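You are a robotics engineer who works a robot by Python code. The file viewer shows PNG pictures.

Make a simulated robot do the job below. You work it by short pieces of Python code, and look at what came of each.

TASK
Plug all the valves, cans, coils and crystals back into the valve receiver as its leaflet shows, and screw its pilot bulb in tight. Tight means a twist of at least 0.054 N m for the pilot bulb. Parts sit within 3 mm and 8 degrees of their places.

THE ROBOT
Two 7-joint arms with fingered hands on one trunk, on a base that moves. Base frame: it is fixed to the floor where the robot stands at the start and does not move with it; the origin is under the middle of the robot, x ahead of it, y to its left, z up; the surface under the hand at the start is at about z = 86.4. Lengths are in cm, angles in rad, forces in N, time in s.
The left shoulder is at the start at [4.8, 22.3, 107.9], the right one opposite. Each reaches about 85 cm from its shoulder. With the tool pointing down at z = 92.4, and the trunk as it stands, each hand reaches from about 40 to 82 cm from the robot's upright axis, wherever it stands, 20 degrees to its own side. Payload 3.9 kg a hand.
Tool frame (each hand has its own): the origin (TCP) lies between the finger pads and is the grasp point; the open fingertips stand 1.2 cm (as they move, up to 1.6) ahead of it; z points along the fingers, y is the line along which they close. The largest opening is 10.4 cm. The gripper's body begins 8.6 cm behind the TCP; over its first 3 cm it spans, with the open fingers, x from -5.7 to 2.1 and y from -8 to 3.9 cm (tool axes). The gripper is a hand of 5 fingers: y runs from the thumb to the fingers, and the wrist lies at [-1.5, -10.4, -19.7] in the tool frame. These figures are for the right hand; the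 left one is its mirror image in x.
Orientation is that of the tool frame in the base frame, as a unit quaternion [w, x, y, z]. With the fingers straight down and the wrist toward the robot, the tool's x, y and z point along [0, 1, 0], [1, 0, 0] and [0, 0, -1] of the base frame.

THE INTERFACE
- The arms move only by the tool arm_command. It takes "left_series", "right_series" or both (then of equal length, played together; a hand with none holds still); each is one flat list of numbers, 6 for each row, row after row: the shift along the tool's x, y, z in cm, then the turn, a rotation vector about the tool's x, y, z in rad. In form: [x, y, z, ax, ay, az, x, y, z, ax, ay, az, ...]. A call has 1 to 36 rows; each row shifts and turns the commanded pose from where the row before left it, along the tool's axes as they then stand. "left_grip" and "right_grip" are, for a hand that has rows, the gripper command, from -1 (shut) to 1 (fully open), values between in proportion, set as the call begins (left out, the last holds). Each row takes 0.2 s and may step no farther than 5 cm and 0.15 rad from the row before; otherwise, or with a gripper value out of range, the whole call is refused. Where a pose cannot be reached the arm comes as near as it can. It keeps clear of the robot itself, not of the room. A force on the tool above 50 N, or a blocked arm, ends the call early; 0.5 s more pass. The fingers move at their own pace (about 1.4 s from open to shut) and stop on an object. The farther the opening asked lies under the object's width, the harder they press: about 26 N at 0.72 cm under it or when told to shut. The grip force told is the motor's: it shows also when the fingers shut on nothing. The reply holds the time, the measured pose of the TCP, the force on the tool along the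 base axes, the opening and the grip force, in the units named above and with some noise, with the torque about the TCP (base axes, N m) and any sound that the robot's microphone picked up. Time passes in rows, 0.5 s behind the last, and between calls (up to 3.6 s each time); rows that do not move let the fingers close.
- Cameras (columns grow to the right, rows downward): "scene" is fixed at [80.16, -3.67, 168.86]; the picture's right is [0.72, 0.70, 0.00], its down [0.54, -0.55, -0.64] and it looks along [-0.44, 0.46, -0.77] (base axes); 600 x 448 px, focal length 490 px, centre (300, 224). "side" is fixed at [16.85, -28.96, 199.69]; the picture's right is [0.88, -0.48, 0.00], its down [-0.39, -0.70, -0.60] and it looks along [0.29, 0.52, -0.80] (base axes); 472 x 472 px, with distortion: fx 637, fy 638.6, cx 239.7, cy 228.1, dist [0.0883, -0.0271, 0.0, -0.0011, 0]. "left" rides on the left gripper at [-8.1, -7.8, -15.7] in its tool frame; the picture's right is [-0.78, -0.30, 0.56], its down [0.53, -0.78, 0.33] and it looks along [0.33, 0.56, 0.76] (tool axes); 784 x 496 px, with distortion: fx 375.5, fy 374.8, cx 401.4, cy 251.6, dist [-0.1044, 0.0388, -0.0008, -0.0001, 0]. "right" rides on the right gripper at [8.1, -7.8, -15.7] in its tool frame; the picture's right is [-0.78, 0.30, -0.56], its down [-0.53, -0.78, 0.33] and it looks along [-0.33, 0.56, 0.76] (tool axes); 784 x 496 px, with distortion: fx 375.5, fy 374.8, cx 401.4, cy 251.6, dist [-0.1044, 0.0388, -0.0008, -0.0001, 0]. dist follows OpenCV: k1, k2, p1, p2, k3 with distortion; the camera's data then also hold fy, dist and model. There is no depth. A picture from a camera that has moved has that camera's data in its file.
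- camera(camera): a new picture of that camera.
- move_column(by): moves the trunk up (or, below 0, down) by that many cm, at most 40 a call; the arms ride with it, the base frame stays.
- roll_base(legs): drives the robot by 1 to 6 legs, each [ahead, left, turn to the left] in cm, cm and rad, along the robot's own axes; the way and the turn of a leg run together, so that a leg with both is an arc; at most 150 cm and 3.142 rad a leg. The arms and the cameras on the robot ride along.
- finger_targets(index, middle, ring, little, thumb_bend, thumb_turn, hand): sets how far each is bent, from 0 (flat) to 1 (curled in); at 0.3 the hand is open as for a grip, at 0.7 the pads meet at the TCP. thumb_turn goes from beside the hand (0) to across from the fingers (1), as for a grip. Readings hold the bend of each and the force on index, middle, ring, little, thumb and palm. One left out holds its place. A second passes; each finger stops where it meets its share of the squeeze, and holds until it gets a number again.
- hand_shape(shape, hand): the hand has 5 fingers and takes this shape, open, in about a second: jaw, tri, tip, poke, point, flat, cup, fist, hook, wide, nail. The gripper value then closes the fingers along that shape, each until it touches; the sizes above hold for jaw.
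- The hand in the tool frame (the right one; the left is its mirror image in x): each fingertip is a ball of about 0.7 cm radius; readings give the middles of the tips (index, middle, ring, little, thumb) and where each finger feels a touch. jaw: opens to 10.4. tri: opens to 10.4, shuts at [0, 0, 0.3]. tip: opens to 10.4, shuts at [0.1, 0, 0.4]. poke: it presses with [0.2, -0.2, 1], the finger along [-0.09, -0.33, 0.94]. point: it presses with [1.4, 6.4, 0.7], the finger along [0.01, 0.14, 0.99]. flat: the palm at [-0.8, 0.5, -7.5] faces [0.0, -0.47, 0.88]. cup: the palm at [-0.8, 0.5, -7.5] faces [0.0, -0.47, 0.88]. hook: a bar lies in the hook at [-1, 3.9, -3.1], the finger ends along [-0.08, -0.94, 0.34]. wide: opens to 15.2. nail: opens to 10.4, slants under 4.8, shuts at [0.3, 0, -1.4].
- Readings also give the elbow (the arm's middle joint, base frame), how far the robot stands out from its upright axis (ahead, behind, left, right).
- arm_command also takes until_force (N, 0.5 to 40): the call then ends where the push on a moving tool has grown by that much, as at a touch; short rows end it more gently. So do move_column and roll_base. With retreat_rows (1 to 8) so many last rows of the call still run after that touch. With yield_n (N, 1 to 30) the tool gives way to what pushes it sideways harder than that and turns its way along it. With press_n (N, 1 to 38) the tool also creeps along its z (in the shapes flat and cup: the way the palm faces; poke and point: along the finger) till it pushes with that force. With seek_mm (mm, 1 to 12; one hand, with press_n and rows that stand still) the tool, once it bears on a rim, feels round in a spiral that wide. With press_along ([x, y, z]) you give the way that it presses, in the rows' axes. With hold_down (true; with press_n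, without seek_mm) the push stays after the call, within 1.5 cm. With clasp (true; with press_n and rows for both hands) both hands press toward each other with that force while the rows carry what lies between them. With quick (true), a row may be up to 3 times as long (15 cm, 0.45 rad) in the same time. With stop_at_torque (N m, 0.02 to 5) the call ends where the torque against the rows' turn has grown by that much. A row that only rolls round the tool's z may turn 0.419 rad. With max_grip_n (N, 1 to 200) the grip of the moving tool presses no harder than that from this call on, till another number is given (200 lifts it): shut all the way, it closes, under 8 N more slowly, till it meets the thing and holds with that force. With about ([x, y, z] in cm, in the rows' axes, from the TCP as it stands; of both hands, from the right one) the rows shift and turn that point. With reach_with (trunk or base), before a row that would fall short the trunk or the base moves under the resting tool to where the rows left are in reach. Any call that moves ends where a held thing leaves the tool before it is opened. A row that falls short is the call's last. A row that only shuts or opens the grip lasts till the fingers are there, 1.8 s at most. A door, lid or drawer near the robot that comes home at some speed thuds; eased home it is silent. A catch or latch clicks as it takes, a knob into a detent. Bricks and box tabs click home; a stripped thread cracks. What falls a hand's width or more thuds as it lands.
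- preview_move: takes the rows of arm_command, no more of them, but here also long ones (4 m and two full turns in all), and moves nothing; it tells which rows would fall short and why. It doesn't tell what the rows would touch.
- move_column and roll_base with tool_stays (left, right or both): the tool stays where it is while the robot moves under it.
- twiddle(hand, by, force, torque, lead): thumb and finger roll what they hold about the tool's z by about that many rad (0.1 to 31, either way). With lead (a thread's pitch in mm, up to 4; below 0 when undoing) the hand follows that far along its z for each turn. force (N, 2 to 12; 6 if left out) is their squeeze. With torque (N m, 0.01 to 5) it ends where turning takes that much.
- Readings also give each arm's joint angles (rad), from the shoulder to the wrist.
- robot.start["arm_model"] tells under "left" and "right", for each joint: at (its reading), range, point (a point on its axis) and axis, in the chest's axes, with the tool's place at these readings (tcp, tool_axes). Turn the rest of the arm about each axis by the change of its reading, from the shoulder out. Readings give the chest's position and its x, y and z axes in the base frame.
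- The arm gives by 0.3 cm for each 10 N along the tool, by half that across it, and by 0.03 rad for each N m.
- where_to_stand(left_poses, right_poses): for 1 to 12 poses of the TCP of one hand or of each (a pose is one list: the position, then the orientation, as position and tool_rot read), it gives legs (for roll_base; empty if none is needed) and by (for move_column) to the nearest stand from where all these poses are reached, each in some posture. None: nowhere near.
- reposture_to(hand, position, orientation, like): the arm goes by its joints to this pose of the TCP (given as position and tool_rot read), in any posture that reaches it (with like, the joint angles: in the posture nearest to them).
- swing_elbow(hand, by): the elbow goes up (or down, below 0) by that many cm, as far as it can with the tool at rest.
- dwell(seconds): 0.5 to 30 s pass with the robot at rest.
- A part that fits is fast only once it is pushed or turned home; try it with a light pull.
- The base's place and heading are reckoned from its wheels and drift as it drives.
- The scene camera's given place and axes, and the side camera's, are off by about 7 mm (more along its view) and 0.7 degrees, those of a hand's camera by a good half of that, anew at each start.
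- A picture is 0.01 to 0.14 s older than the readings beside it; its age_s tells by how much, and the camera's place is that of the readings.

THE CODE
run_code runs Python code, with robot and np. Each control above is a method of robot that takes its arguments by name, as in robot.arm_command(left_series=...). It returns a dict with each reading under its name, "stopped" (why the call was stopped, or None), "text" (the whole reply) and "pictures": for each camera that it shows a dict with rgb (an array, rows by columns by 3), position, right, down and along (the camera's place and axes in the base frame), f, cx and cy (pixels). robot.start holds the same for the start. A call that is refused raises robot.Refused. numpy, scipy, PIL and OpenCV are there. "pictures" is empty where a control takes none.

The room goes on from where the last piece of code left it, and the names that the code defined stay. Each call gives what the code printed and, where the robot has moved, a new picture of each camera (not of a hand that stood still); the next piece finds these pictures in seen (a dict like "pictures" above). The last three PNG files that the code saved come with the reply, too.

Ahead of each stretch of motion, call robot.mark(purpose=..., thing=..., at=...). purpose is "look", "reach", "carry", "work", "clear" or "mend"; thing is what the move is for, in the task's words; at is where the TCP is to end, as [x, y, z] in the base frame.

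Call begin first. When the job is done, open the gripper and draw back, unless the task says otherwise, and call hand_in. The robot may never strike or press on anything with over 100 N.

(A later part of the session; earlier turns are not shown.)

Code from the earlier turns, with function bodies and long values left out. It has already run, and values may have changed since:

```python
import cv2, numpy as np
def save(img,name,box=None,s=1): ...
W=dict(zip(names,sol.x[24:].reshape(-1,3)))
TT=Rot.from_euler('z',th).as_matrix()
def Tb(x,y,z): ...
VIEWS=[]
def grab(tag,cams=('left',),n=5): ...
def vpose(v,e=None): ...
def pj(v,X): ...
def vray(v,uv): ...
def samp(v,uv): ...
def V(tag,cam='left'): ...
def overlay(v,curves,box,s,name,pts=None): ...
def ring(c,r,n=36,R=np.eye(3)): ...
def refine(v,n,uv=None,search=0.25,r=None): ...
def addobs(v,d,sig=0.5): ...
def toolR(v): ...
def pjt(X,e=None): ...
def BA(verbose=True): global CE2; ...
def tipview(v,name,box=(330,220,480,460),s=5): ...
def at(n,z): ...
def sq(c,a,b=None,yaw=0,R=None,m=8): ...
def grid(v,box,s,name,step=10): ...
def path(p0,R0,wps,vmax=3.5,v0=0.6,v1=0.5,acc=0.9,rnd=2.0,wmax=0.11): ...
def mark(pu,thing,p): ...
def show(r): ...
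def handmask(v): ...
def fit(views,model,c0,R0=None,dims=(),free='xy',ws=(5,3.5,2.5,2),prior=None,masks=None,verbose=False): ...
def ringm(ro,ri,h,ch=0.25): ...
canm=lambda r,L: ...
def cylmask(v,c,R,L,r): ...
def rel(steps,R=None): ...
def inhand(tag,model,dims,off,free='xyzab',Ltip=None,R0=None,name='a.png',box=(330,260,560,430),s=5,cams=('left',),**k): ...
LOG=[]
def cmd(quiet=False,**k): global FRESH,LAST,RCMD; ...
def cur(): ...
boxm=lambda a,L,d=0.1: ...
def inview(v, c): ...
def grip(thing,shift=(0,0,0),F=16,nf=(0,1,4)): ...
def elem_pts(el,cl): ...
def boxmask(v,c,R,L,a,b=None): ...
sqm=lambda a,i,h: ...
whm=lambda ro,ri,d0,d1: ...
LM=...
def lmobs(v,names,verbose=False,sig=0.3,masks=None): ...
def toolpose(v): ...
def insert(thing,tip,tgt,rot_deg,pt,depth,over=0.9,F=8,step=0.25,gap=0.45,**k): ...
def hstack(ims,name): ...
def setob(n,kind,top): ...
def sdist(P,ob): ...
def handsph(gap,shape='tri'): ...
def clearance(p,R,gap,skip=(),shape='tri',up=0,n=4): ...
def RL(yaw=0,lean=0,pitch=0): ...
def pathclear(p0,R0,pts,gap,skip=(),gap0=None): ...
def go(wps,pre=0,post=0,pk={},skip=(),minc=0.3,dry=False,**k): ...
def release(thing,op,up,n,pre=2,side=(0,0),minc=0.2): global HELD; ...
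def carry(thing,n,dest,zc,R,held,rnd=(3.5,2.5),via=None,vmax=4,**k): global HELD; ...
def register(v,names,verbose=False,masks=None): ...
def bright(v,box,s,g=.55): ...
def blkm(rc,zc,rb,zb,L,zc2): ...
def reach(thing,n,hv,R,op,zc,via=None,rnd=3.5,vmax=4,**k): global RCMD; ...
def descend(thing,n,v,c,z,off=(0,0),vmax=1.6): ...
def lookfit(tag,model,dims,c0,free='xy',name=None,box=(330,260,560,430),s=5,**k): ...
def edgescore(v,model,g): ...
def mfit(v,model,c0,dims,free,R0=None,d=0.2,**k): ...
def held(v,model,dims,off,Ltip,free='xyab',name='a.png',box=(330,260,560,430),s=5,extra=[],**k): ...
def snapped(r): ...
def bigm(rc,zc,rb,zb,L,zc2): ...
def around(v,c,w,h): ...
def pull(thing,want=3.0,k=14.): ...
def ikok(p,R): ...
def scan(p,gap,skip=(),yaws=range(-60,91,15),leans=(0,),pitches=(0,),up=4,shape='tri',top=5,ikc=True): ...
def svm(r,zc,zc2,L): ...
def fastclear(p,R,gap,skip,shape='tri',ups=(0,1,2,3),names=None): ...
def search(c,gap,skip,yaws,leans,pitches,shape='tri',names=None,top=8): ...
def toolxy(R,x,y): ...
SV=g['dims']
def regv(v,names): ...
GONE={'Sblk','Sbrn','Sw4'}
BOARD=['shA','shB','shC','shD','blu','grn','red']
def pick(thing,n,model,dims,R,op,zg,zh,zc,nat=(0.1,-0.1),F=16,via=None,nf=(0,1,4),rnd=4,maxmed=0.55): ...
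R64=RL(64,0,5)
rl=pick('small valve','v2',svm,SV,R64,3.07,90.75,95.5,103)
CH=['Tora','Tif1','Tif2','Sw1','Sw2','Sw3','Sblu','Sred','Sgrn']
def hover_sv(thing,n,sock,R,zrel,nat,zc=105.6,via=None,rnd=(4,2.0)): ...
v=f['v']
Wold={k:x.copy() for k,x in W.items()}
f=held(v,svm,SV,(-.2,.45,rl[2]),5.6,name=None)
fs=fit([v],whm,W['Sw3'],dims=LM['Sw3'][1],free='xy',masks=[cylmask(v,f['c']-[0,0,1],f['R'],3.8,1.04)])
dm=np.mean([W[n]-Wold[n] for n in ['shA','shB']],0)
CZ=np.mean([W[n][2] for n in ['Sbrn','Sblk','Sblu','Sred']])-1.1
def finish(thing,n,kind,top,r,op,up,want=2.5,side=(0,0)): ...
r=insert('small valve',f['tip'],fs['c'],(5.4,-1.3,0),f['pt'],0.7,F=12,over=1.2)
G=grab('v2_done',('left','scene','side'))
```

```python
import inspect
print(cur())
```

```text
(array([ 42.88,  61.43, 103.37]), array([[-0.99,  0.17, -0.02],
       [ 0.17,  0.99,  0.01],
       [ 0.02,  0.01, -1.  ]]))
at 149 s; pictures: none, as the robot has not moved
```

```python
vv=grab('now',cams=('left','scene','side'),n=4)
from PIL import Image
for k,v in vv.items():
    print(k,v.keys())
for k,v in vv.items():
    im=v['rgb'] if 'rgb' in v else None
    Image.fromarray(np.clip(im,0,255).astype(np.uint8)).resize((im.shape[1]*2,im.shape[0]*2),Image.BICUBIC).save(k+'.png')
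for k in W: print(k,np.round(W[k]@TT,2))
for k in LM: print(k,LM[k])
```

```text
left dict_keys(['position', 'right', 'down', 'along', 'f', 'cx', 'cy', 'fy', 'dist', 'model', 'age_s', 'rgb', 'psd', 'tag', 'cam', 'last'])
scene dict_keys(['position', 'right', 'down', 'along', 'f', 'cx', 'cy', 'age_s', 'rgb', 'psd', 'tag', 'cam', 'last'])
side dict_keys(['position', 'right', 'down', 'along', 'f', 'cx', 'cy', 'fy', 'dist', 'model', 'age_s', 'rgb', 'psd', 'tag', 'cam', 'last'])
Sblk [56.97 35.1  92.66]
Sblu [51.79 48.55 92.64]
Sbrn [63.99 40.5  92.61]
Sbulb [51.18 32.72 92.56]
Sora [63.98 46.69 92.54]
Sw2 [57.88 53.31 92.24]
Sw3 [57.87 47.49 92.26]
Sw4 [57.87 41.69 92.26]
Sxb [51.58 40.52 92.27]
Sxw [51.56 37.14 92.39]
Sxy [51.62 43.97 92.3 ]
bFL [71.88 25.75 87.31]
bFR [71.95 -1.21 87.36]
bNL [46.24 25.76 87.28]
bNR [46.23 -1.28 87.2 ]
blu [62.33 22.67 92.85]
bulb [49.48 12.36 88.93]
cFR [67.17 30.4  91.38]
cNL [48.6  62.3  91.25]
cNR [48.35 30.36 91.43]
grn [62.34 12.29 92.85]
if1 [68.74 17.49 94.1 ]
if2 [68.75  1.88 94.08]
ora [68.73 12.26 94.72]
red [55.91  1.88 92.87]
shA [60.46 17.47 93.68]
shB [55.8  11.39 93.69]
shC [61.4   6.89 93.69]
shD [62.33  1.87 93.69]
xb [49.51  7.14 90.38]
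xw [49.5  22.73 90.2 ]
xy [49.51 17.51 90.38]
Sgrn [51.8  59.42 92.57]
Sred [51.8  53.99 92.58]
Sw1 [57.88 59.1  92.28]
Sq1 [63.97 58.81 91.98]
Sq2 [63.99 52.97 92.01]
cFL [67.22 62.25 91.2 ]
v1 [55.88 22.62 92.44]
v2 [55.86 17.45 92.44]
v3 [55.91  7.09 92.36]
v4 [49.54  1.89 92.36]
big [68.69 22.56 97.4 ]
blk [68.64  7.01 94.75]
Tora [63.99 46.71 99.89]
Tif2 [64.   52.9  98.91]
Tif1 [63.98 58.71 98.91]
Sbrn (<function ringm at 0x7fa90568f420>, (1.81, 1.03, 1.1))
Sblk (<function ringm at 0x7fa90568f420>, (1.81, 1.03, 1.1))
Sblu (<function ringm at 0x7fa90568f420>, (1.81, 1.03, 1.1))
Sred (<function ringm at 0x7fa90568f420>, (1.81, 1.03, 1.1))
Sgrn (<function ringm at 0x7fa90568f420>, (1.81, 1.03, 1.1))
Tora (<function <lambda> at 0x7fa905649ee0>, ())
Sw1 (<function <lambda> at 0x7fa90564a660>, (1.205, 0.68, 0.08, 0.2))
Sw2 (<function <lambda> at 0x7fa90564a660>, (1.205, 0.68, 0.08, 0.2))
Sw3 (<function <lambda> at 0x7fa90564a660>, (1.205, 0.68, 0.08, 0.2))
Sw4 (<function <lambda> at 0x7fa90564a660>, (1.205, 0.68, 0.08, 0.2))
Tif2 (<function <lambda> at 0x7fa90568fba0>, ())
Tif1 (<function <lambda> at 0x7fa90568fba0>, ())
Sbulb (<function <lambda> at 0x7fa90568f920>, ())
shA (<function <lambda> at 0x7fa90564ac00>, ())
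blu (<function <lambda> at 0x7fa90564b4c0>, ())
shB (<function <lambda> at 0x7fa90564af20>, ())
shC (<function <lambda> at 0x7fa90564b380>, ())
shD (<function <lambda> at 0x7fa90564bb00>, ())
grn (<function <lambda> at 0x7fa90564b740>, ())
red (<function <lambda> at 0x7fa90564b560>, ())
at 149 s; pictures: left.png, scene.png, side.png
```

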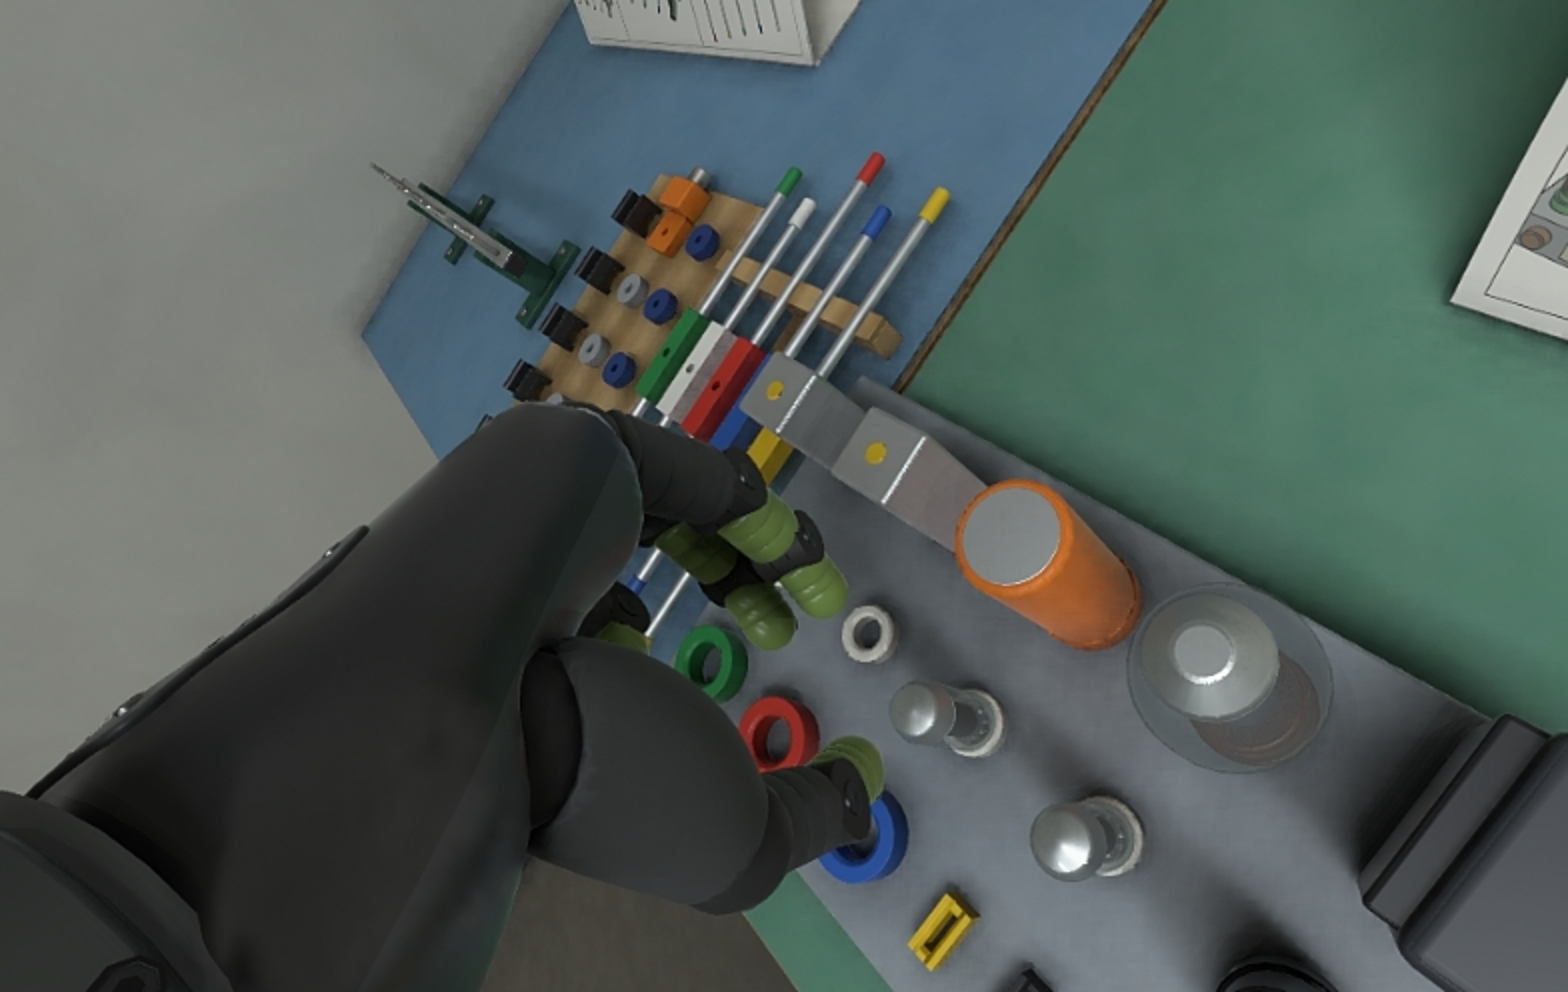

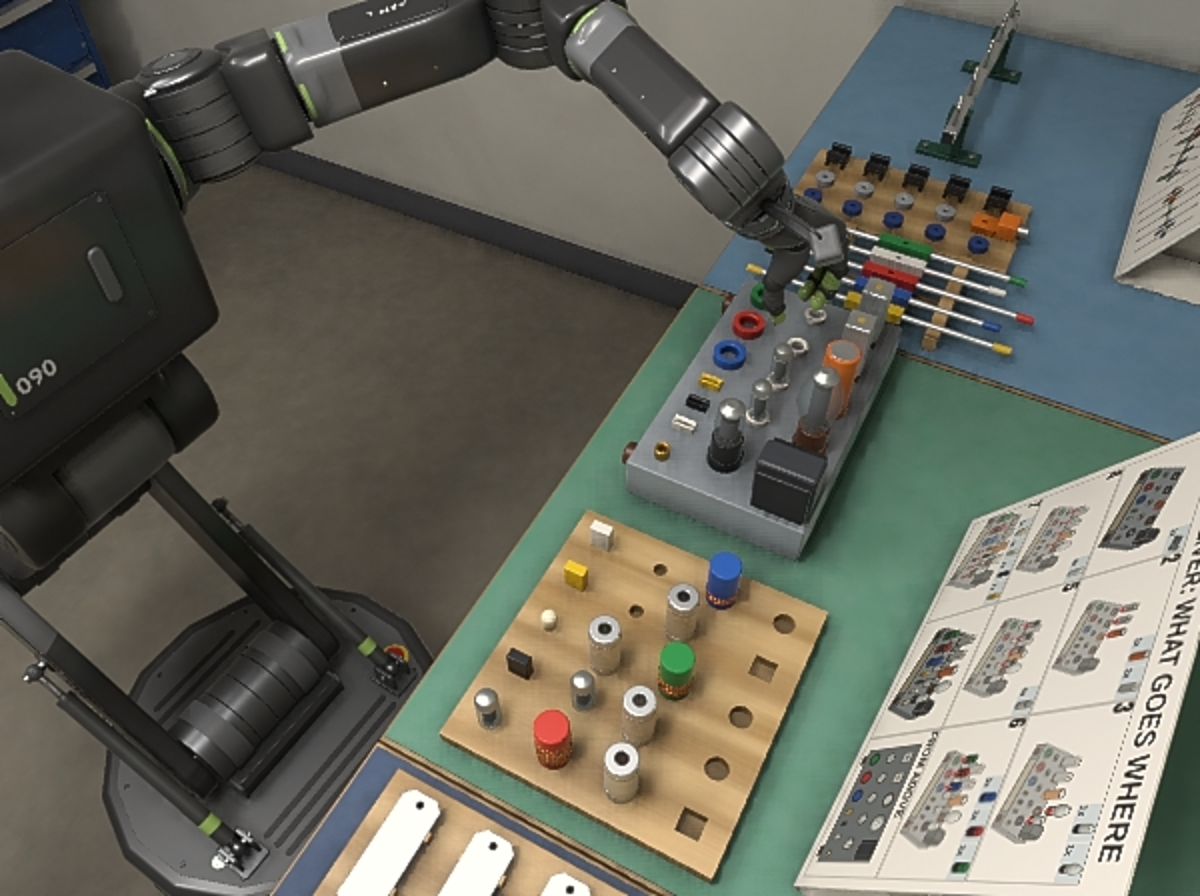

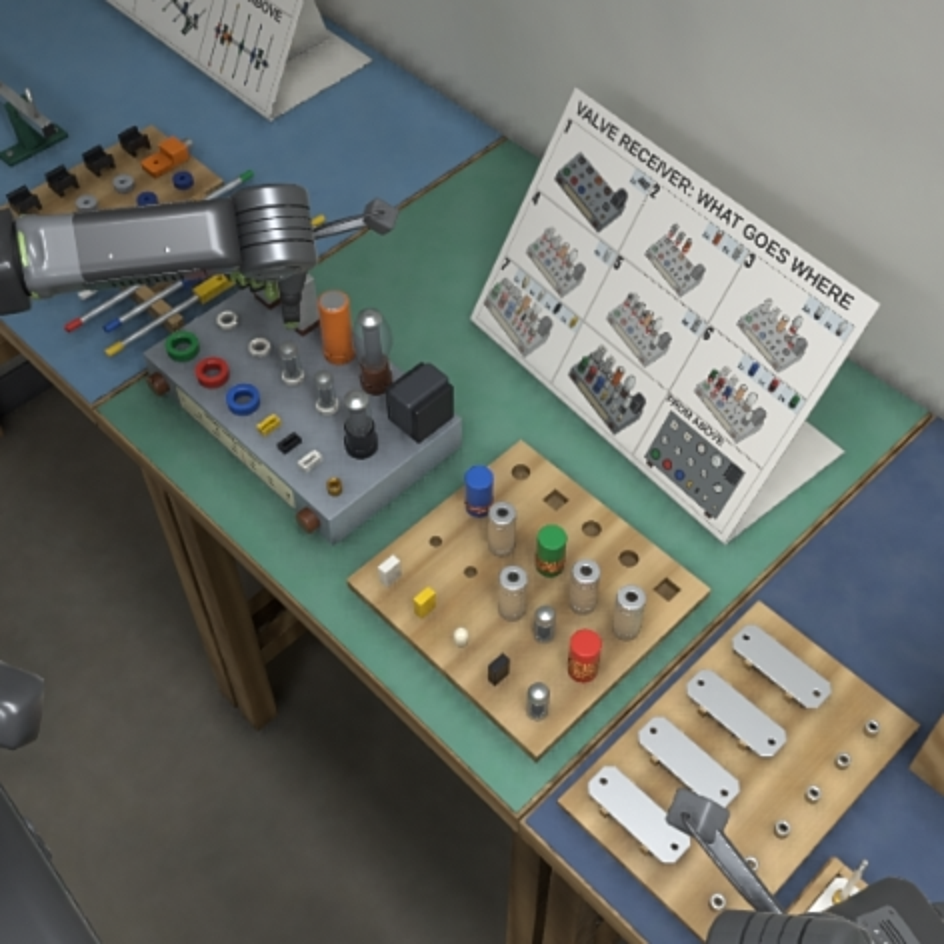

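```python
R=RL(55)
scan(at('v4',90.4),3.07,skip=('v4',),yaws=range(35,71,5))
zr=pick('small valve','v4',svm,SV,R,3.07,90.75,95.5,103);print(zr)
```

```text
(1.1, 50, 0, 0, ('xb', 'middle')) (0.0, 'j2 0.34')
    (0.95, 45, 0, 0, ('red', 'index')) (0.0, 'j2 0.37')
    (0.9, 55, 0, 0, ('xb', 'middle')) (0.0, 'j2 0.31')
    (0.76, 60, 0, 0, ('xb', 'middle')) (0.0, 'j2 0.29')
    (0.73, 40, 0, 0, ('red', 'index')) (0.0, 'j2 0.39')
clearance [(2.25, 'blk', 'index', 4), (2.62, 'v4', 'thumb', 15), (2.97, 'red', 'index', 15), (3.24, 'big', 'index', 2)]
t 153.6 stopped None T [49.41  1.78 95.06] tilt [ 0.24 -0.12 55.01] F [ 0.8  -0.13  0.1 ] M [ 0.02  0.04 -0.02] gap 3.17 grip 0.1 [0.1, 0.0, 0.0, 0.1, 0.1, 0.0]
   tips [-0.86, 2.22, 0.44] [0.9, 2.11, 0.41] [-0.06, -2.28, 0.31] q [1.676, -0.023, -1.792, 1.365, 1.258, -1.855, 2.396]
   rows 16 err [-0.24 -0.12 -0.47]
registered on ['shB', 'shC', 'shD', 'blu', 'grn', 'red'] [ 0.02 -0.03  0.  ] [ 0.01  0.08 -0.1 ] rms 0.58
v4 seen [-0.01 -0.03  0.  ] med 0.23 [np.float32(8.85), np.float32(8.85), np.float32(8.85)]
clearance [(1.26, 'xb', 'middle', 3), (1.47, 'red', 'index', 3), (2.01, 'v4', 'ring', 3), (2.63, 'board', 'index', 3)]
t 154.9 stopped None T [49.84  2.09 91.24] tilt [ 0.24 -0.12 55.01] F [-0.06 -0.19 -0.2 ] M [-0.01  0.01  0.02] gap 3.17 grip 0.1 [0.0, 0.0, 0.0, 0.0, 0.1, 0.0]
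   tips [-0.86, 2.22, 0.44] [0.9, 2.11, 0.41] [-0.06, -2.28, 0.31] q [1.604, -0.023, -1.808, 1.344, 1.194, -1.826, 2.402]
   rows 4 err [0.09 0.11 0.15]
registered on ['shB', 'shC', 'shD', 'blu', 'grn', 'red'] [ 0.08 -0.03  0.05] [-0.02  0.05 -0.03] rms 0.90
v4 rel [-0.17 -0.18  1.12] med 0.26 tilt bias [0.28 0.59]
t 156.4 stopped None T [49.85  1.99 91.28] tilt [ 0.14 -0.19 55.14] F [0.45 0.49 0.  ] M [-0.01  0.03  0.03] gap 1.31 grip 7.4 [0.9, 0.3, 0.0, 0.1, 0.8, 0.0]
   tips [-0.84, 0.59, 0.43] [0.9, 1.41, 0.42] [0.01, -1.86, 0.29] q [1.58, -0.024, -1.785, 1.332, 1.164, -1.84, 2.391]
    {'left_mean force': [0.13, 0.12, 0.21], 'left_touch': [[-0.4, 0.28, 0.54], None, None, None, [0.21, -1.28, 0.27]]}
Traceback (most recent call last):
  File "code88", line 3, in <module>
    zr=pick('small valve','v4',svm,SV,R,3.07,90.75,95.5,103);print(zr)
  File "code80", line 21, in pick
    if not grip(thing,sh,F=F,nf=nf): raise RuntimeError('grip')
                                     ^^^^^^^^^^^^^^^^^^^^^^^^^^
RuntimeError: grip
at 156 s; pictures: scene, left, side, c.png, b.png
```

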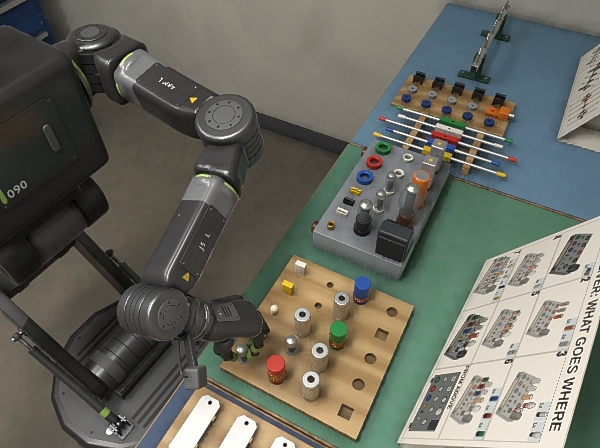

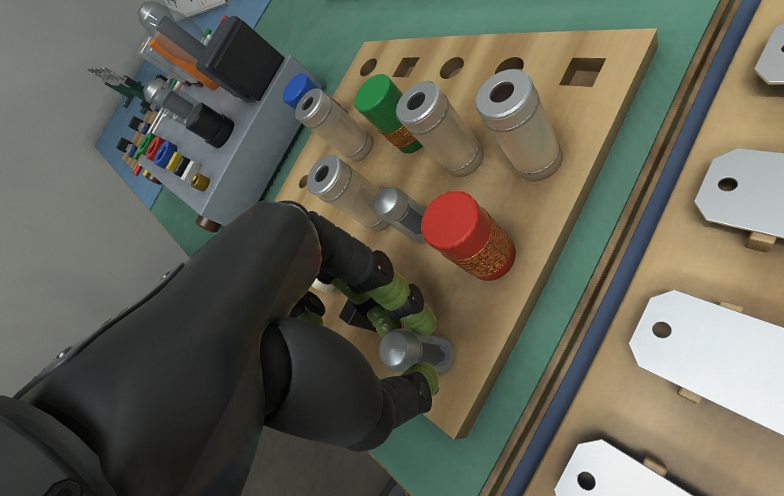

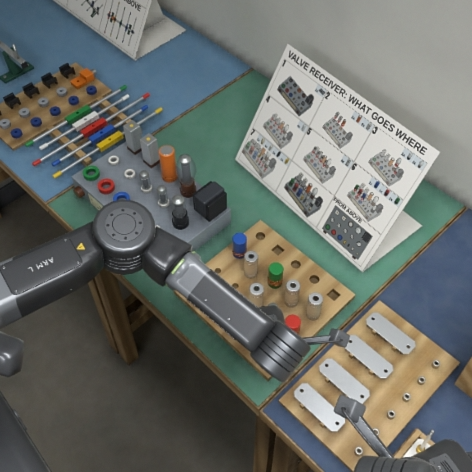

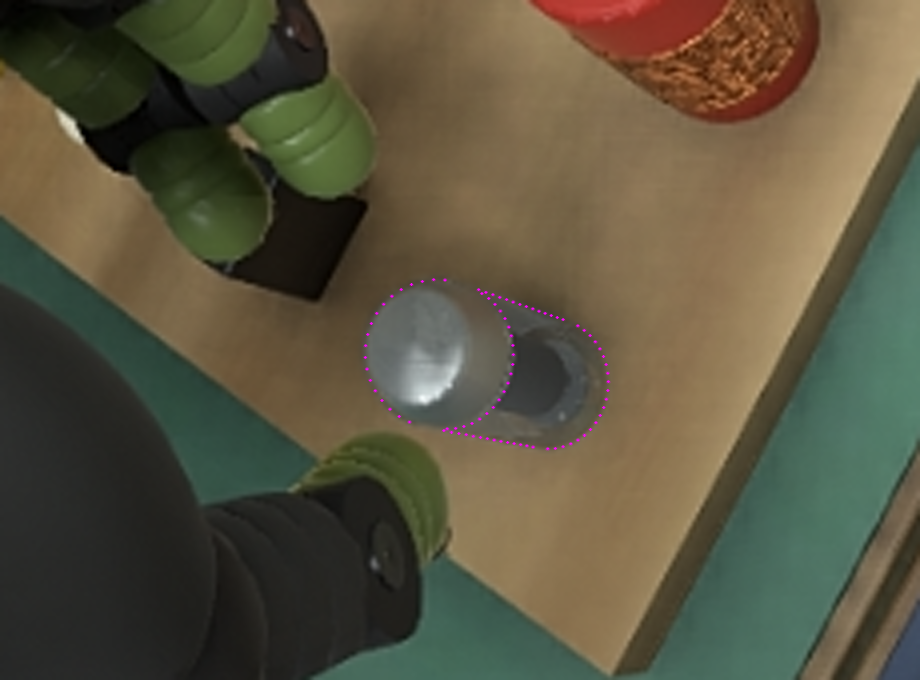

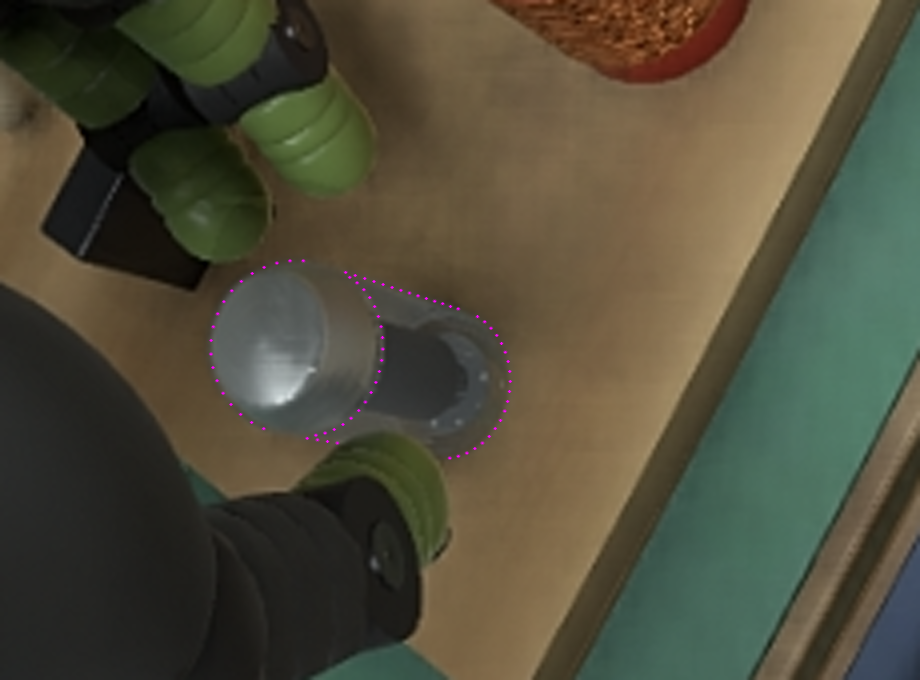

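```python
r=robot.camera(camera='left');print({k:v for k,v in r.items() if k!='pictures' and k!='text' and not k.startswith('right')})
for k,l in LOG[-22:]:
    print(l['clock'],{a:b for a,b in k.items() if a!='left_series'},len(k['left_series'])//6,l['left_finger_gap'],l['left_grasp_force'],l['left_finger forces'],[l['left_fingertips'][i] for i in (0,1,4)])
v=grab('v4_held',n=8)['left'];regv(v,BOARD)
f=held(v,svm,SV,(-0.17,-0.1,1.1),5.6)
```

```text
{'stopped': None, 'taken': ''}
103.4 {'left_grip': -1, 'max_grip_n': 16} 1 3.76 15.7 [5.6, 6.0, 0.1, 0.0, 11.2, 0.0] [[-0.78, 2.35, 0.42], [0.87, 2.59, 0.33], [0.02, -2.59, 0.19]]
107.5 {} 14 3.45 15.8 [6.6, 8.0, 0.1, 0.0, 14.3, 0.1] [[-0.91, 2.25, 0.41], [0.87, 2.59, 0.33], [0.09, -2.62, 0.33]]
110.4 {'until_force': 13} 14 3.45 16.4 [6.6, 7.6, 0.0, 0.0, 13.3, 0.0] [[-0.91, 2.25, 0.41], [0.87, 2.59, 0.33], [0.08, -2.62, 0.23]]
111.7 {} 5 3.36 16.3 [7.0, 7.0, 0.1, 0.1, 12.8, 0.0] [[-0.81, 2.34, 0.41], [0.87, 2.59, 0.33], [0.05, -2.66, 0.35]]
114.4 {'left_grip': 0.15384615384615374} 6 5.97 0.0 [0.1, 0.0, 0.0, 0.0, 0.1, 0.0] [[-0.81, 3.67, 0.42], [0.87, 3.65, 0.37], [-0.05, -3.74, 0.27]]
117.5 {'left_grip': -0.34615384615384615} 13 3.31 0.0 [0.1, 0.0, 0.0, 0.0, 0.0, 0.1] [[-0.8, 2.35, 0.38], [0.9, 2.35, 0.43], [0.02, -2.47, 0.31]]
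119.4 {} 4 3.31 0.2 [0.0, 0.0, 0.0, 0.1, 0.0, 0.0] [[-0.8, 2.35, 0.38], [0.9, 2.35, 0.43], [0.02, -2.47, 0.31]]
120.7 {'left_grip': -1, 'max_grip_n': 16} 1 1.15 8.2 [1.3, 2.0, 0.0, 0.0, 3.2, 0.1] [[-0.94, 1.02, 0.38], [0.87, 1.38, 0.43], [0.0, -1.82, 0.3]]
124.5 {} 16 1.22 11.1 [4.1, 7.8, 0.1, 0.1, 10.3, 0.0] [[-0.94, 1.02, 0.38], [0.83, 1.41, 0.43], [0.0, -1.51, 0.25]]
127.4 {'until_force': 12} 12 1.19 15.7 [6.9, 11.1, 0.0, 0.1, 14.6, 0.1] [[-0.82, 0.91, 0.38], [0.83, 1.41, 0.43], [0.0, -1.51, 0.25]]
128.5 {} 5 1.04 16.2 [6.3, 10.7, 0.0, 0.1, 13.0, 0.1] [[-0.88, 0.78, 0.42], [0.83, 1.41, 0.43], [0.0, -1.51, 0.25]]
132.2 {'left_grip': -0.42307692307692313} 7 3.07 0.1 [0.0, 0.0, 0.0, 0.1, 0.1, 0.1] [[-0.94, 2.24, 0.43], [0.77, 2.16, 0.37], [-0.04, -2.35, 0.3]]
134.9 {'left_grip': -0.4096153846153847} 11 3.07 0.1 [0.1, 0.0, 0.0, 0.0, 0.0, 0.1] [[-0.94, 2.24, 0.43], [0.77, 2.16, 0.37], [-0.04, -2.35, 0.3]]
136.2 {} 4 3.07 0.0 [0.0, 0.0, 0.1, 0.0, 0.1, 0.0] [[-0.94, 2.24, 0.43], [0.77, 2.16, 0.37], [-0.04, -2.35, 0.3]]
137.7 {'left_grip': -1, 'max_grip_n': 16} 5 1.65 10.9 [1.8, 3.2, 0.0, 0.0, 5.2, 0.1] [[-0.81, 1.11, 0.38], [0.96, 1.63, 0.41], [0.02, -1.25, 0.25]]
142.0 {} 18 1.19 15.9 [6.2, 9.5, 0.0, 0.0, 13.5, 0.0] [[-0.87, 1.06, 0.46], [0.83, 1.62, 0.35], [-0.03, -1.3, 0.32]]
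144.8 {'until_force': 12} 12 1.19 16.5 [6.2, 10.1, 0.0, 0.0, 14.4, 0.0] [[-0.79, 0.88, 0.25], [0.83, 1.62, 0.35], [-0.03, -1.3, 0.32]]
145.8 {} 5 1.32 16.4 [4.6, 9.0, 0.1, 0.0, 13.1, 0.1] [[-0.83, 1.02, 0.28], [0.88, 1.5, 0.41], [0.04, -1.29, 0.22]]
149.3 {'left_grip': -0.42307692307692313} 7 3.17 0.0 [0.0, 0.1, 0.0, 0.0, 0.1, 0.0] [[-0.86, 2.22, 0.44], [0.9, 2.11, 0.41], [-0.06, -2.28, 0.31]]
153.6 {'left_grip': -0.4096153846153847} 16 3.17 0.1 [0.1, 0.0, 0.0, 0.1, 0.1, 0.0] [[-0.86, 2.22, 0.44], [0.9, 2.11, 0.41], [-0.06, -2.28, 0.31]]
154.9 {} 4 3.17 0.1 [0.0, 0.0, 0.0, 0.0, 0.1, 0.0] [[-0.86, 2.22, 0.44], [0.9, 2.11, 0.41], [-0.06, -2.28, 0.31]]
156.4 {'left_grip': -1, 'max_grip_n': 16} 5 1.31 7.4 [0.9, 0.3, 0.0, 0.1, 0.8, 0.0] [[-0.84, 0.59, 0.43], [0.9, 1.41, 0.42], [0.01, -1.86, 0.29]]
registered on ['shA', 'shB', 'shC', 'shD', 'blu', 'grn', 'red'] [ 0.09 -0.05 -0.  ] [-0.03 -0.11 -0.02] rms 0.85
held: top [49.34  1.74 92.42] rel [-0.41 -0.12  1.1 ] tilt [ 0.95 -1.26  0.  ] tip [49.46  1.84 86.82] med 0.22 n 55 [np.float32(9.41), np.float32(9.4), np.float32(9.4), np.float32(9.39), np.float32(9.39)]
at 156 s; pictures: a.png
```

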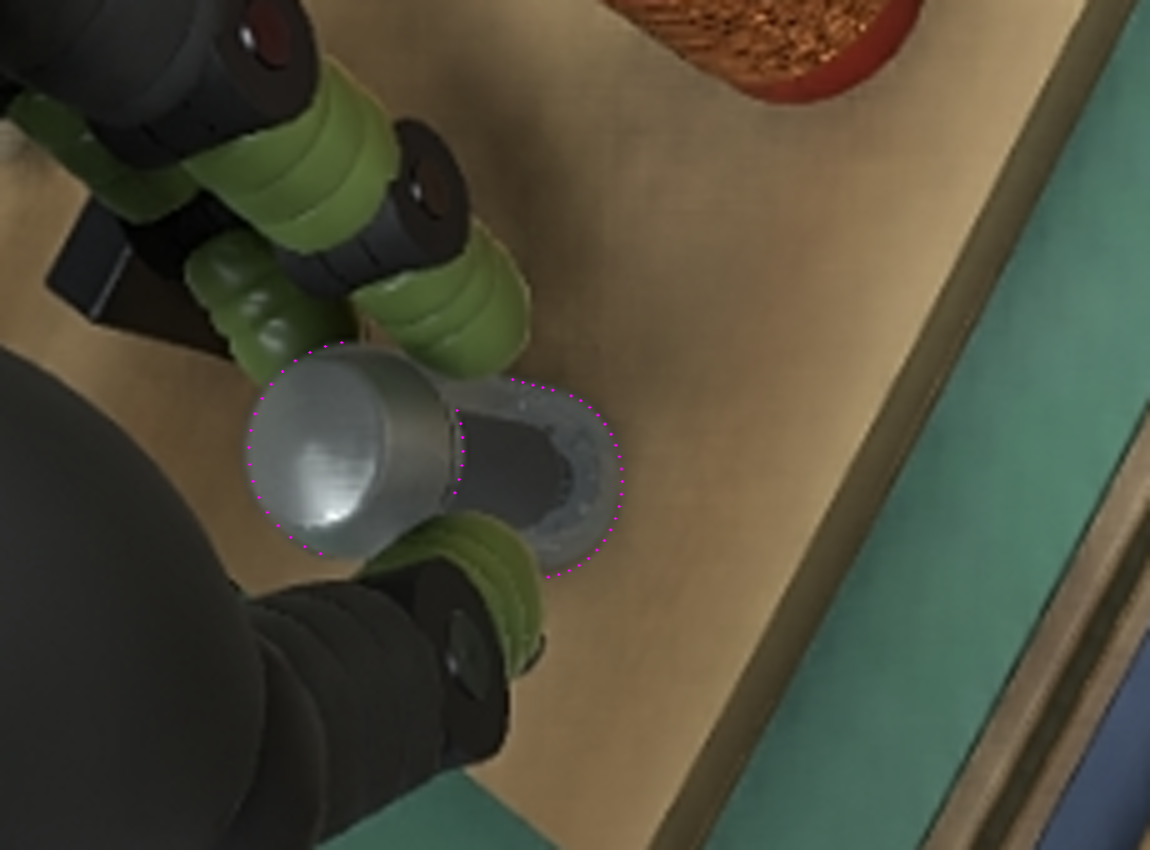

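```python
GONE.add('v4');CH=['Tora','Tif1','Tif2','Sw2']
f,fs=hover_sv('small valve','v4','Sw2',RL(60),1.1,(0.27,-0.1))
```

```text
clearance [(1.11, 'blk', 'held', 14), (1.35, 'if2', 'index', 23), (1.54, 'red', 'index', 0), (1.58, 'chassis', 'held', 23)]
t 162.5 stopped None T [58.34 53.21 97.92] tilt [ 0.24 -0.12 60.12] F [ 0.25 -0.59  0.3 ] M [ 0.01 -0.01  0.  ] gap 0.97 grip 10.9 [2.1, 7.5, 0.1, 0.1, 8.8, 0.0]
   tips [-0.85, 0.4, 0.36] [0.86, 1.28, 0.44] [0.07, -1.62, 0.21] q [1.957, 1.049, -2.121, 1.447, 1.11, -1.337, 1.614]
    {'left_touch': [[-0.34, 0.33, 0.35], [0.8, 0.9, 0.43], None, None, [0.21, -1.03, 0.21]]}
   rows 24 err [ 0.17 -0.08  0.19]
registered on ['Tora', 'Tif1', 'Tif2', 'Sw2'] [-0.03 -0.03 -0.01] [-0.11  0.    0.02] rms 0.14
held: top [57.82 53.46 99.01] rel [-0.44  0.21  1.1 ] tilt [-2.43 -1.34  0.  ] tip [57.95 53.23 93.42] med 0.24 n 51 [np.float32(7.92), np.float32(7.85), np.float32(7.82), np.float32(7.79), np.float32(7.74)]
socket [57.87 53.32 92.24] [57.88 53.31 92.24] 0.2503360651140474 55
at 162 s; pictures: scene, left, side, a.png
```

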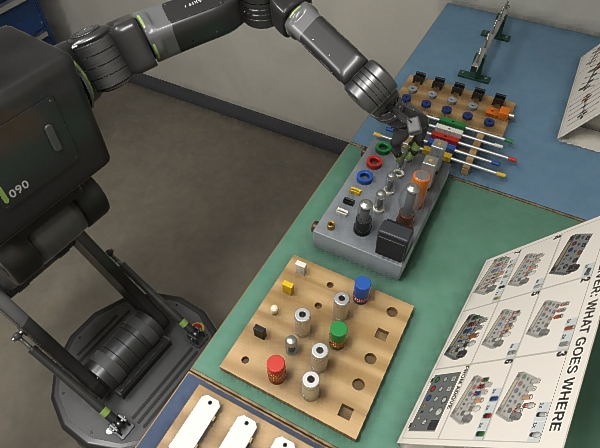

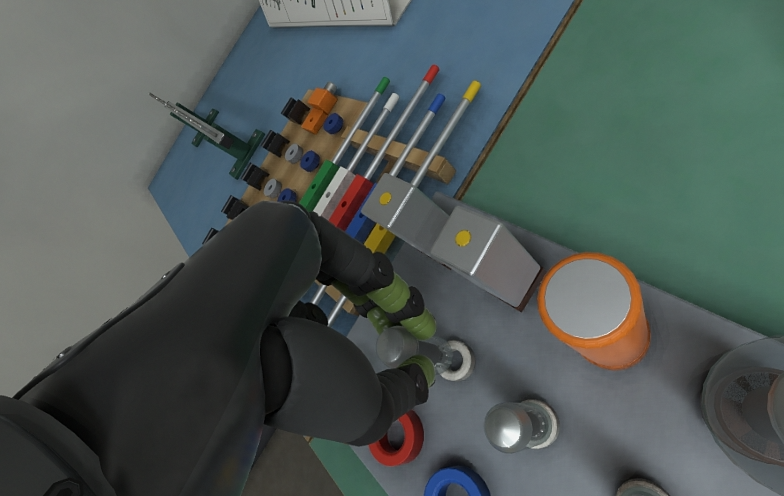

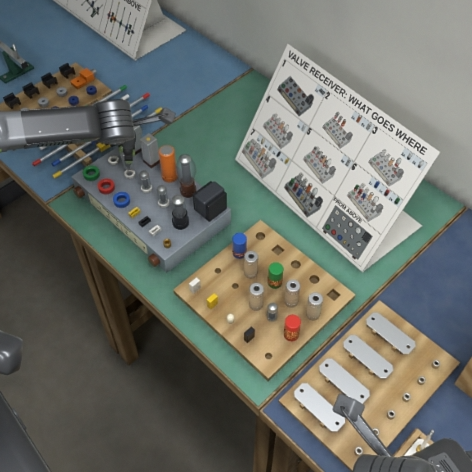

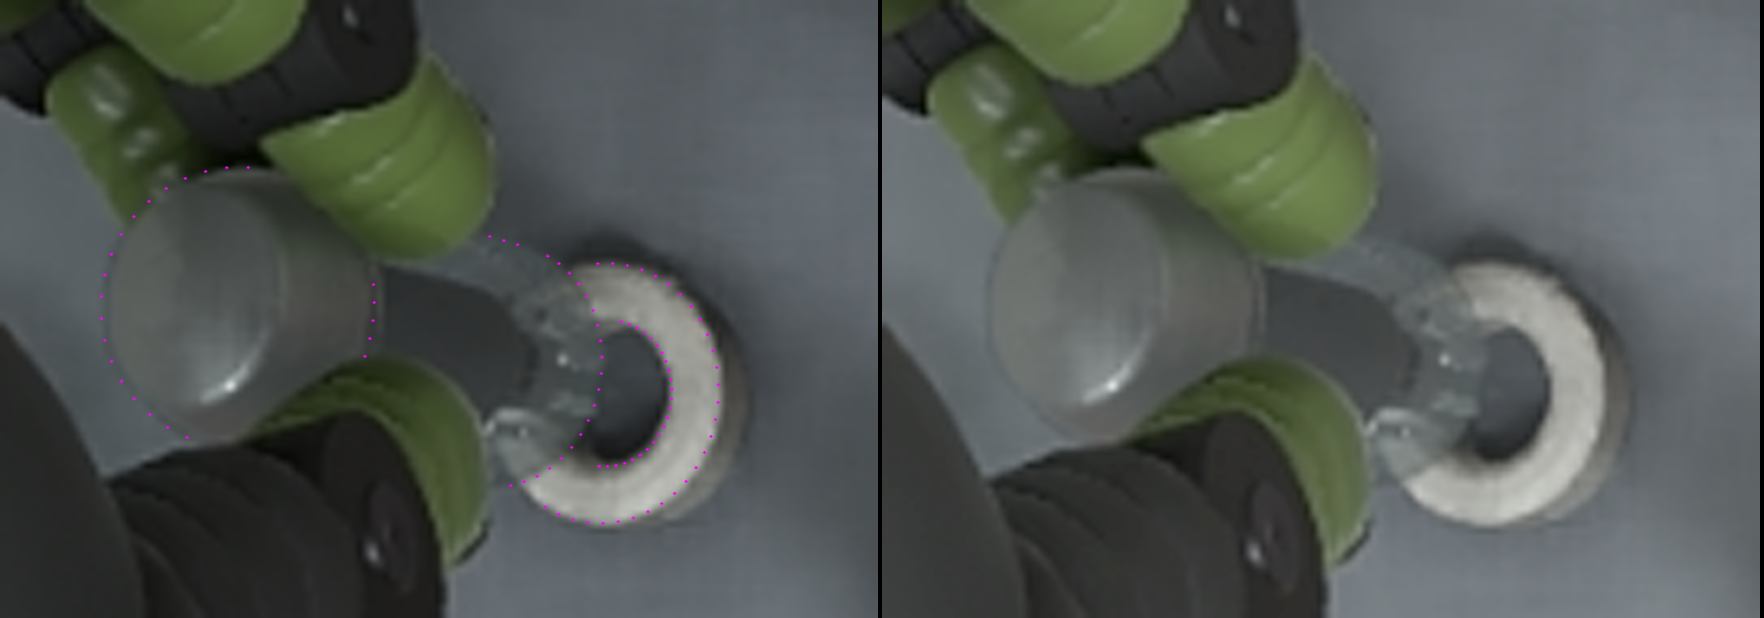

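```python
r=insert('small valve',f['tip'],fs['c'],(-f['tilt'][0],-f['tilt'][1],0),f['pt'],0.7,F=12,over=1.2)
ok=finish('small valve','v4','sv',at('Sw2',97.1),r,3.0,7.2);print(ok)
if ok: GONE.add('Sw2')
```

```text
shift [ 0.03 -0.1  -1.19] seat TCP z about 96.02
t 165.4 stopped stopped in row 12 (left hand): the force on the tool changed by as much as was asked; the commanded pose now lies on the row's line, as far along as the tool got T [58.47 53.04 96.03] tilt [ 3.05 -0.26 59.98] F [0.4 0.3 2.6] M [ 0.01 -0.01  0.02] gap 1.06 grip 16.1 [5.2, 12.2, 0.0, 0.0, 12.9, 0.1]
   tips [-0.76, 0.54, 0.27] [0.86, 1.28, 0.44] [0.02, -1.49, 0.22] q [1.904, 1.019, -2.124, 1.433, 1.077, -1.339, 1.641]
    ['heard: snap', "stopped in row 12 (left hand): the force on the tool changed by as much as was asked; the commanded pose now lies on the row's line, as far along as the tool got"]
    {'left_touch': [[-0.33, 0.3, 0.41], [0.86, 0.87, 0.3], None, None, [0.24, -0.99, 0.21]], 'heard': 'snap', 'stopped in row 12 (left hand)': "the force on the tool changed by as much as was asked; the commanded pose now lies on the row's line, as far along as the tool got"}
t 166.9 stopped None T [58.37 53.15 95.98] tilt [ 3.07 -0.09 59.98] F [-0.5  -0.27 -2.8 ] M [-0.05  0.01  0.01] gap 1.07 grip 16.8 [3.7, 11.1, 0.0, 0.0, 12.7, 0.1]
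   tips [-0.76, 0.54, 0.27] [1.01, 1.26, 0.39] [0.02, -1.49, 0.22] q [1.908, 1.023, -2.122, 1.436, 1.077, -1.344, 1.639]
    {'left_mean force': [0.32, -0.35, -2.34], 'left_touch': [[-0.45, 0.38, 0.3], [0.82, 0.82, 0.34], None, None, [0.19, -1.0, 0.16]]}
   pull: asked 0.36 cm, rose 0.03 cm, Fz -2.3
clearance [(0.76, 'if2', 'index', 0), (1.12, 'v2', 'thumb', 0), (1.57, 'if1', 'index', 0), (2.17, 'v4', 'ring', 0)]
t 169.6 stopped None T [ 58.26  52.99 103.27] tilt [ 3.07 -0.09 59.98] F [0.76 0.09 0.4 ] M [ 0.01 -0.02  0.04] gap 3.22 grip 0.1 [0.0, 0.1, 0.0, 0.0, 0.0, 0.1]
   tips [-0.78, 2.14, 0.32] [0.95, 2.25, 0.37] [0.01, -2.33, 0.29] q [2.021, 1.03, -2.07, 1.436, 1.122, -1.466, 1.534]
   rows 7 err [-0.13 -0.07 -0.02]
True
at 170 s; pictures: scene, left, side
```

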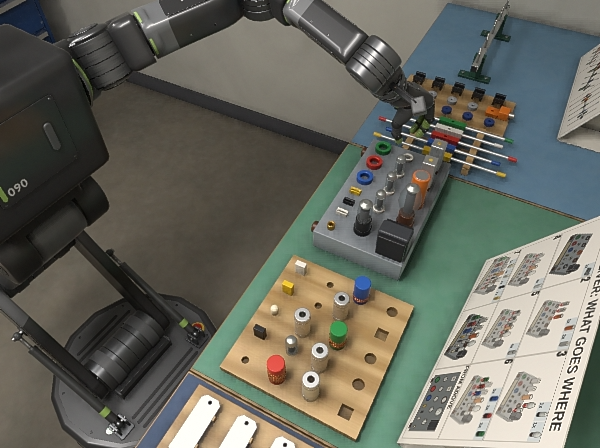

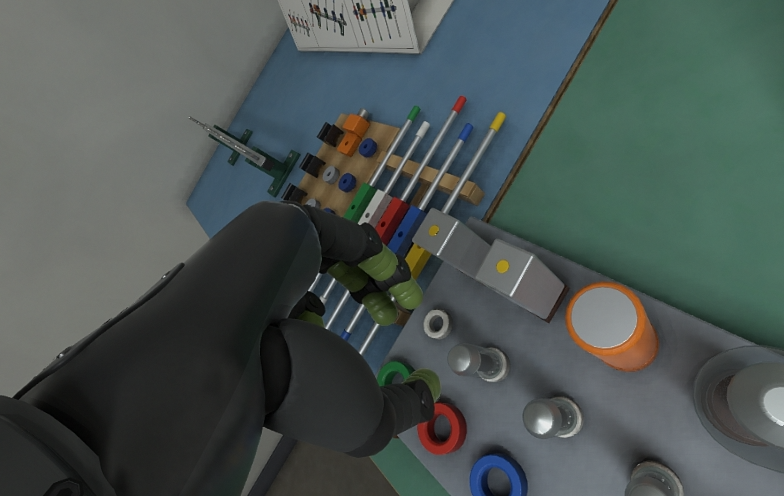

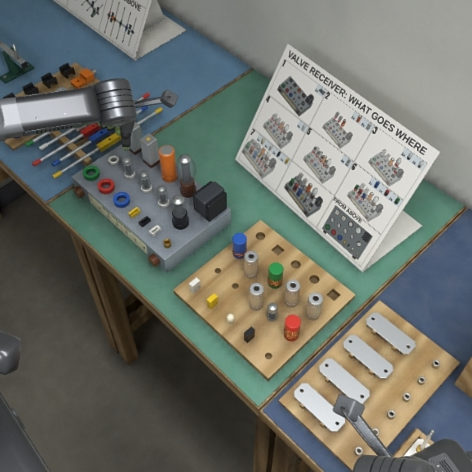

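```python
mark('reach','small valve',at('v3',95.8))
r=robot.hand_shape(shape='tip',hand='left');LAST=r;show(r);print(r['left_fingertips'],r.get('left_finger bends'),[k for k in r if k.startswith('left')])
SHAPE='tip'
v=grab('tipshape',cams=('left','scene','side'),n=6)
Rt,pt=toolpose(v['left'])
S,nm_=handsph(r['left_finger_gap'],'tip')
def sphover(v,S,Rt,pt,box,s,name):
    img=cv2.resize(v['rgb'][box[1]:box[3],box[0]:box[2]],None,fx=s,fy=s,interpolation=cv2.INTER_CUBIC).copy()
    img=(255*(img/255.)**.7).astype(np.uint8)
    Rc,tc=vpose(v)
    for x in S:
        P=Rt@x[:3]+pt;d=(P-tc)@Rc
        if d[2]<3: continue
        uv=(pj(v,P[None])[0]-np.array(box[:2])+.5)*s;rr=x[3]/np.linalg.norm(d)*v['f']*s
        cv2.circle(img,(int(uv[0]),int(uv[1])),int(rr),(255,0,255),1,cv2.LINE_AA)
    if name: Image.fromarray(img).save(name)
    return img
m=[i for i,n in enumerate(nm_) if n not in('palm','camera')]
sphover(v['left'],S[m],Rt,pt,(200,120,600,496),3,'a.png')
sphover(v['scene'],S[m],Rt,pt,(360,70,460,170),10,'b.png');
```

```text
t 170.5 stopped None T [ 58.27  53.02 103.26] tilt [ 3.07 -0.09 59.98] F [0.48 0.59 0.5 ] M [0.02 0.04 0.  ] gap 9.54 grip 0.0 [0.0, 0.0, 0.0, 0.1, 0.0, 0.1]
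   tips [-0.09, 5.52, 0.29] [0.96, -0.43, -4.3] [-0.08, -5.81, 0.24] q [2.021, 1.03, -2.07, 1.436, 1.122, -1.466, 1.534]
[[-0.09, 5.52, 0.29], [0.96, -0.43, -4.3], [2.49, -0.66, -5.55], [3.65, -0.77, -6.2], [-0.08, -5.81, 0.24]] None ['left_position', 'left_tool_rot', 'left_wrist_force', 'left_moment', 'left_finger_gap', 'left_grasp_force', 'left_shape', 'left_bend', 'left_finger forces', 'left_fingertips', 'left_joint angles', 'left_elbow']
at 172 s; pictures: scene, left, side, a.png, b.png
```

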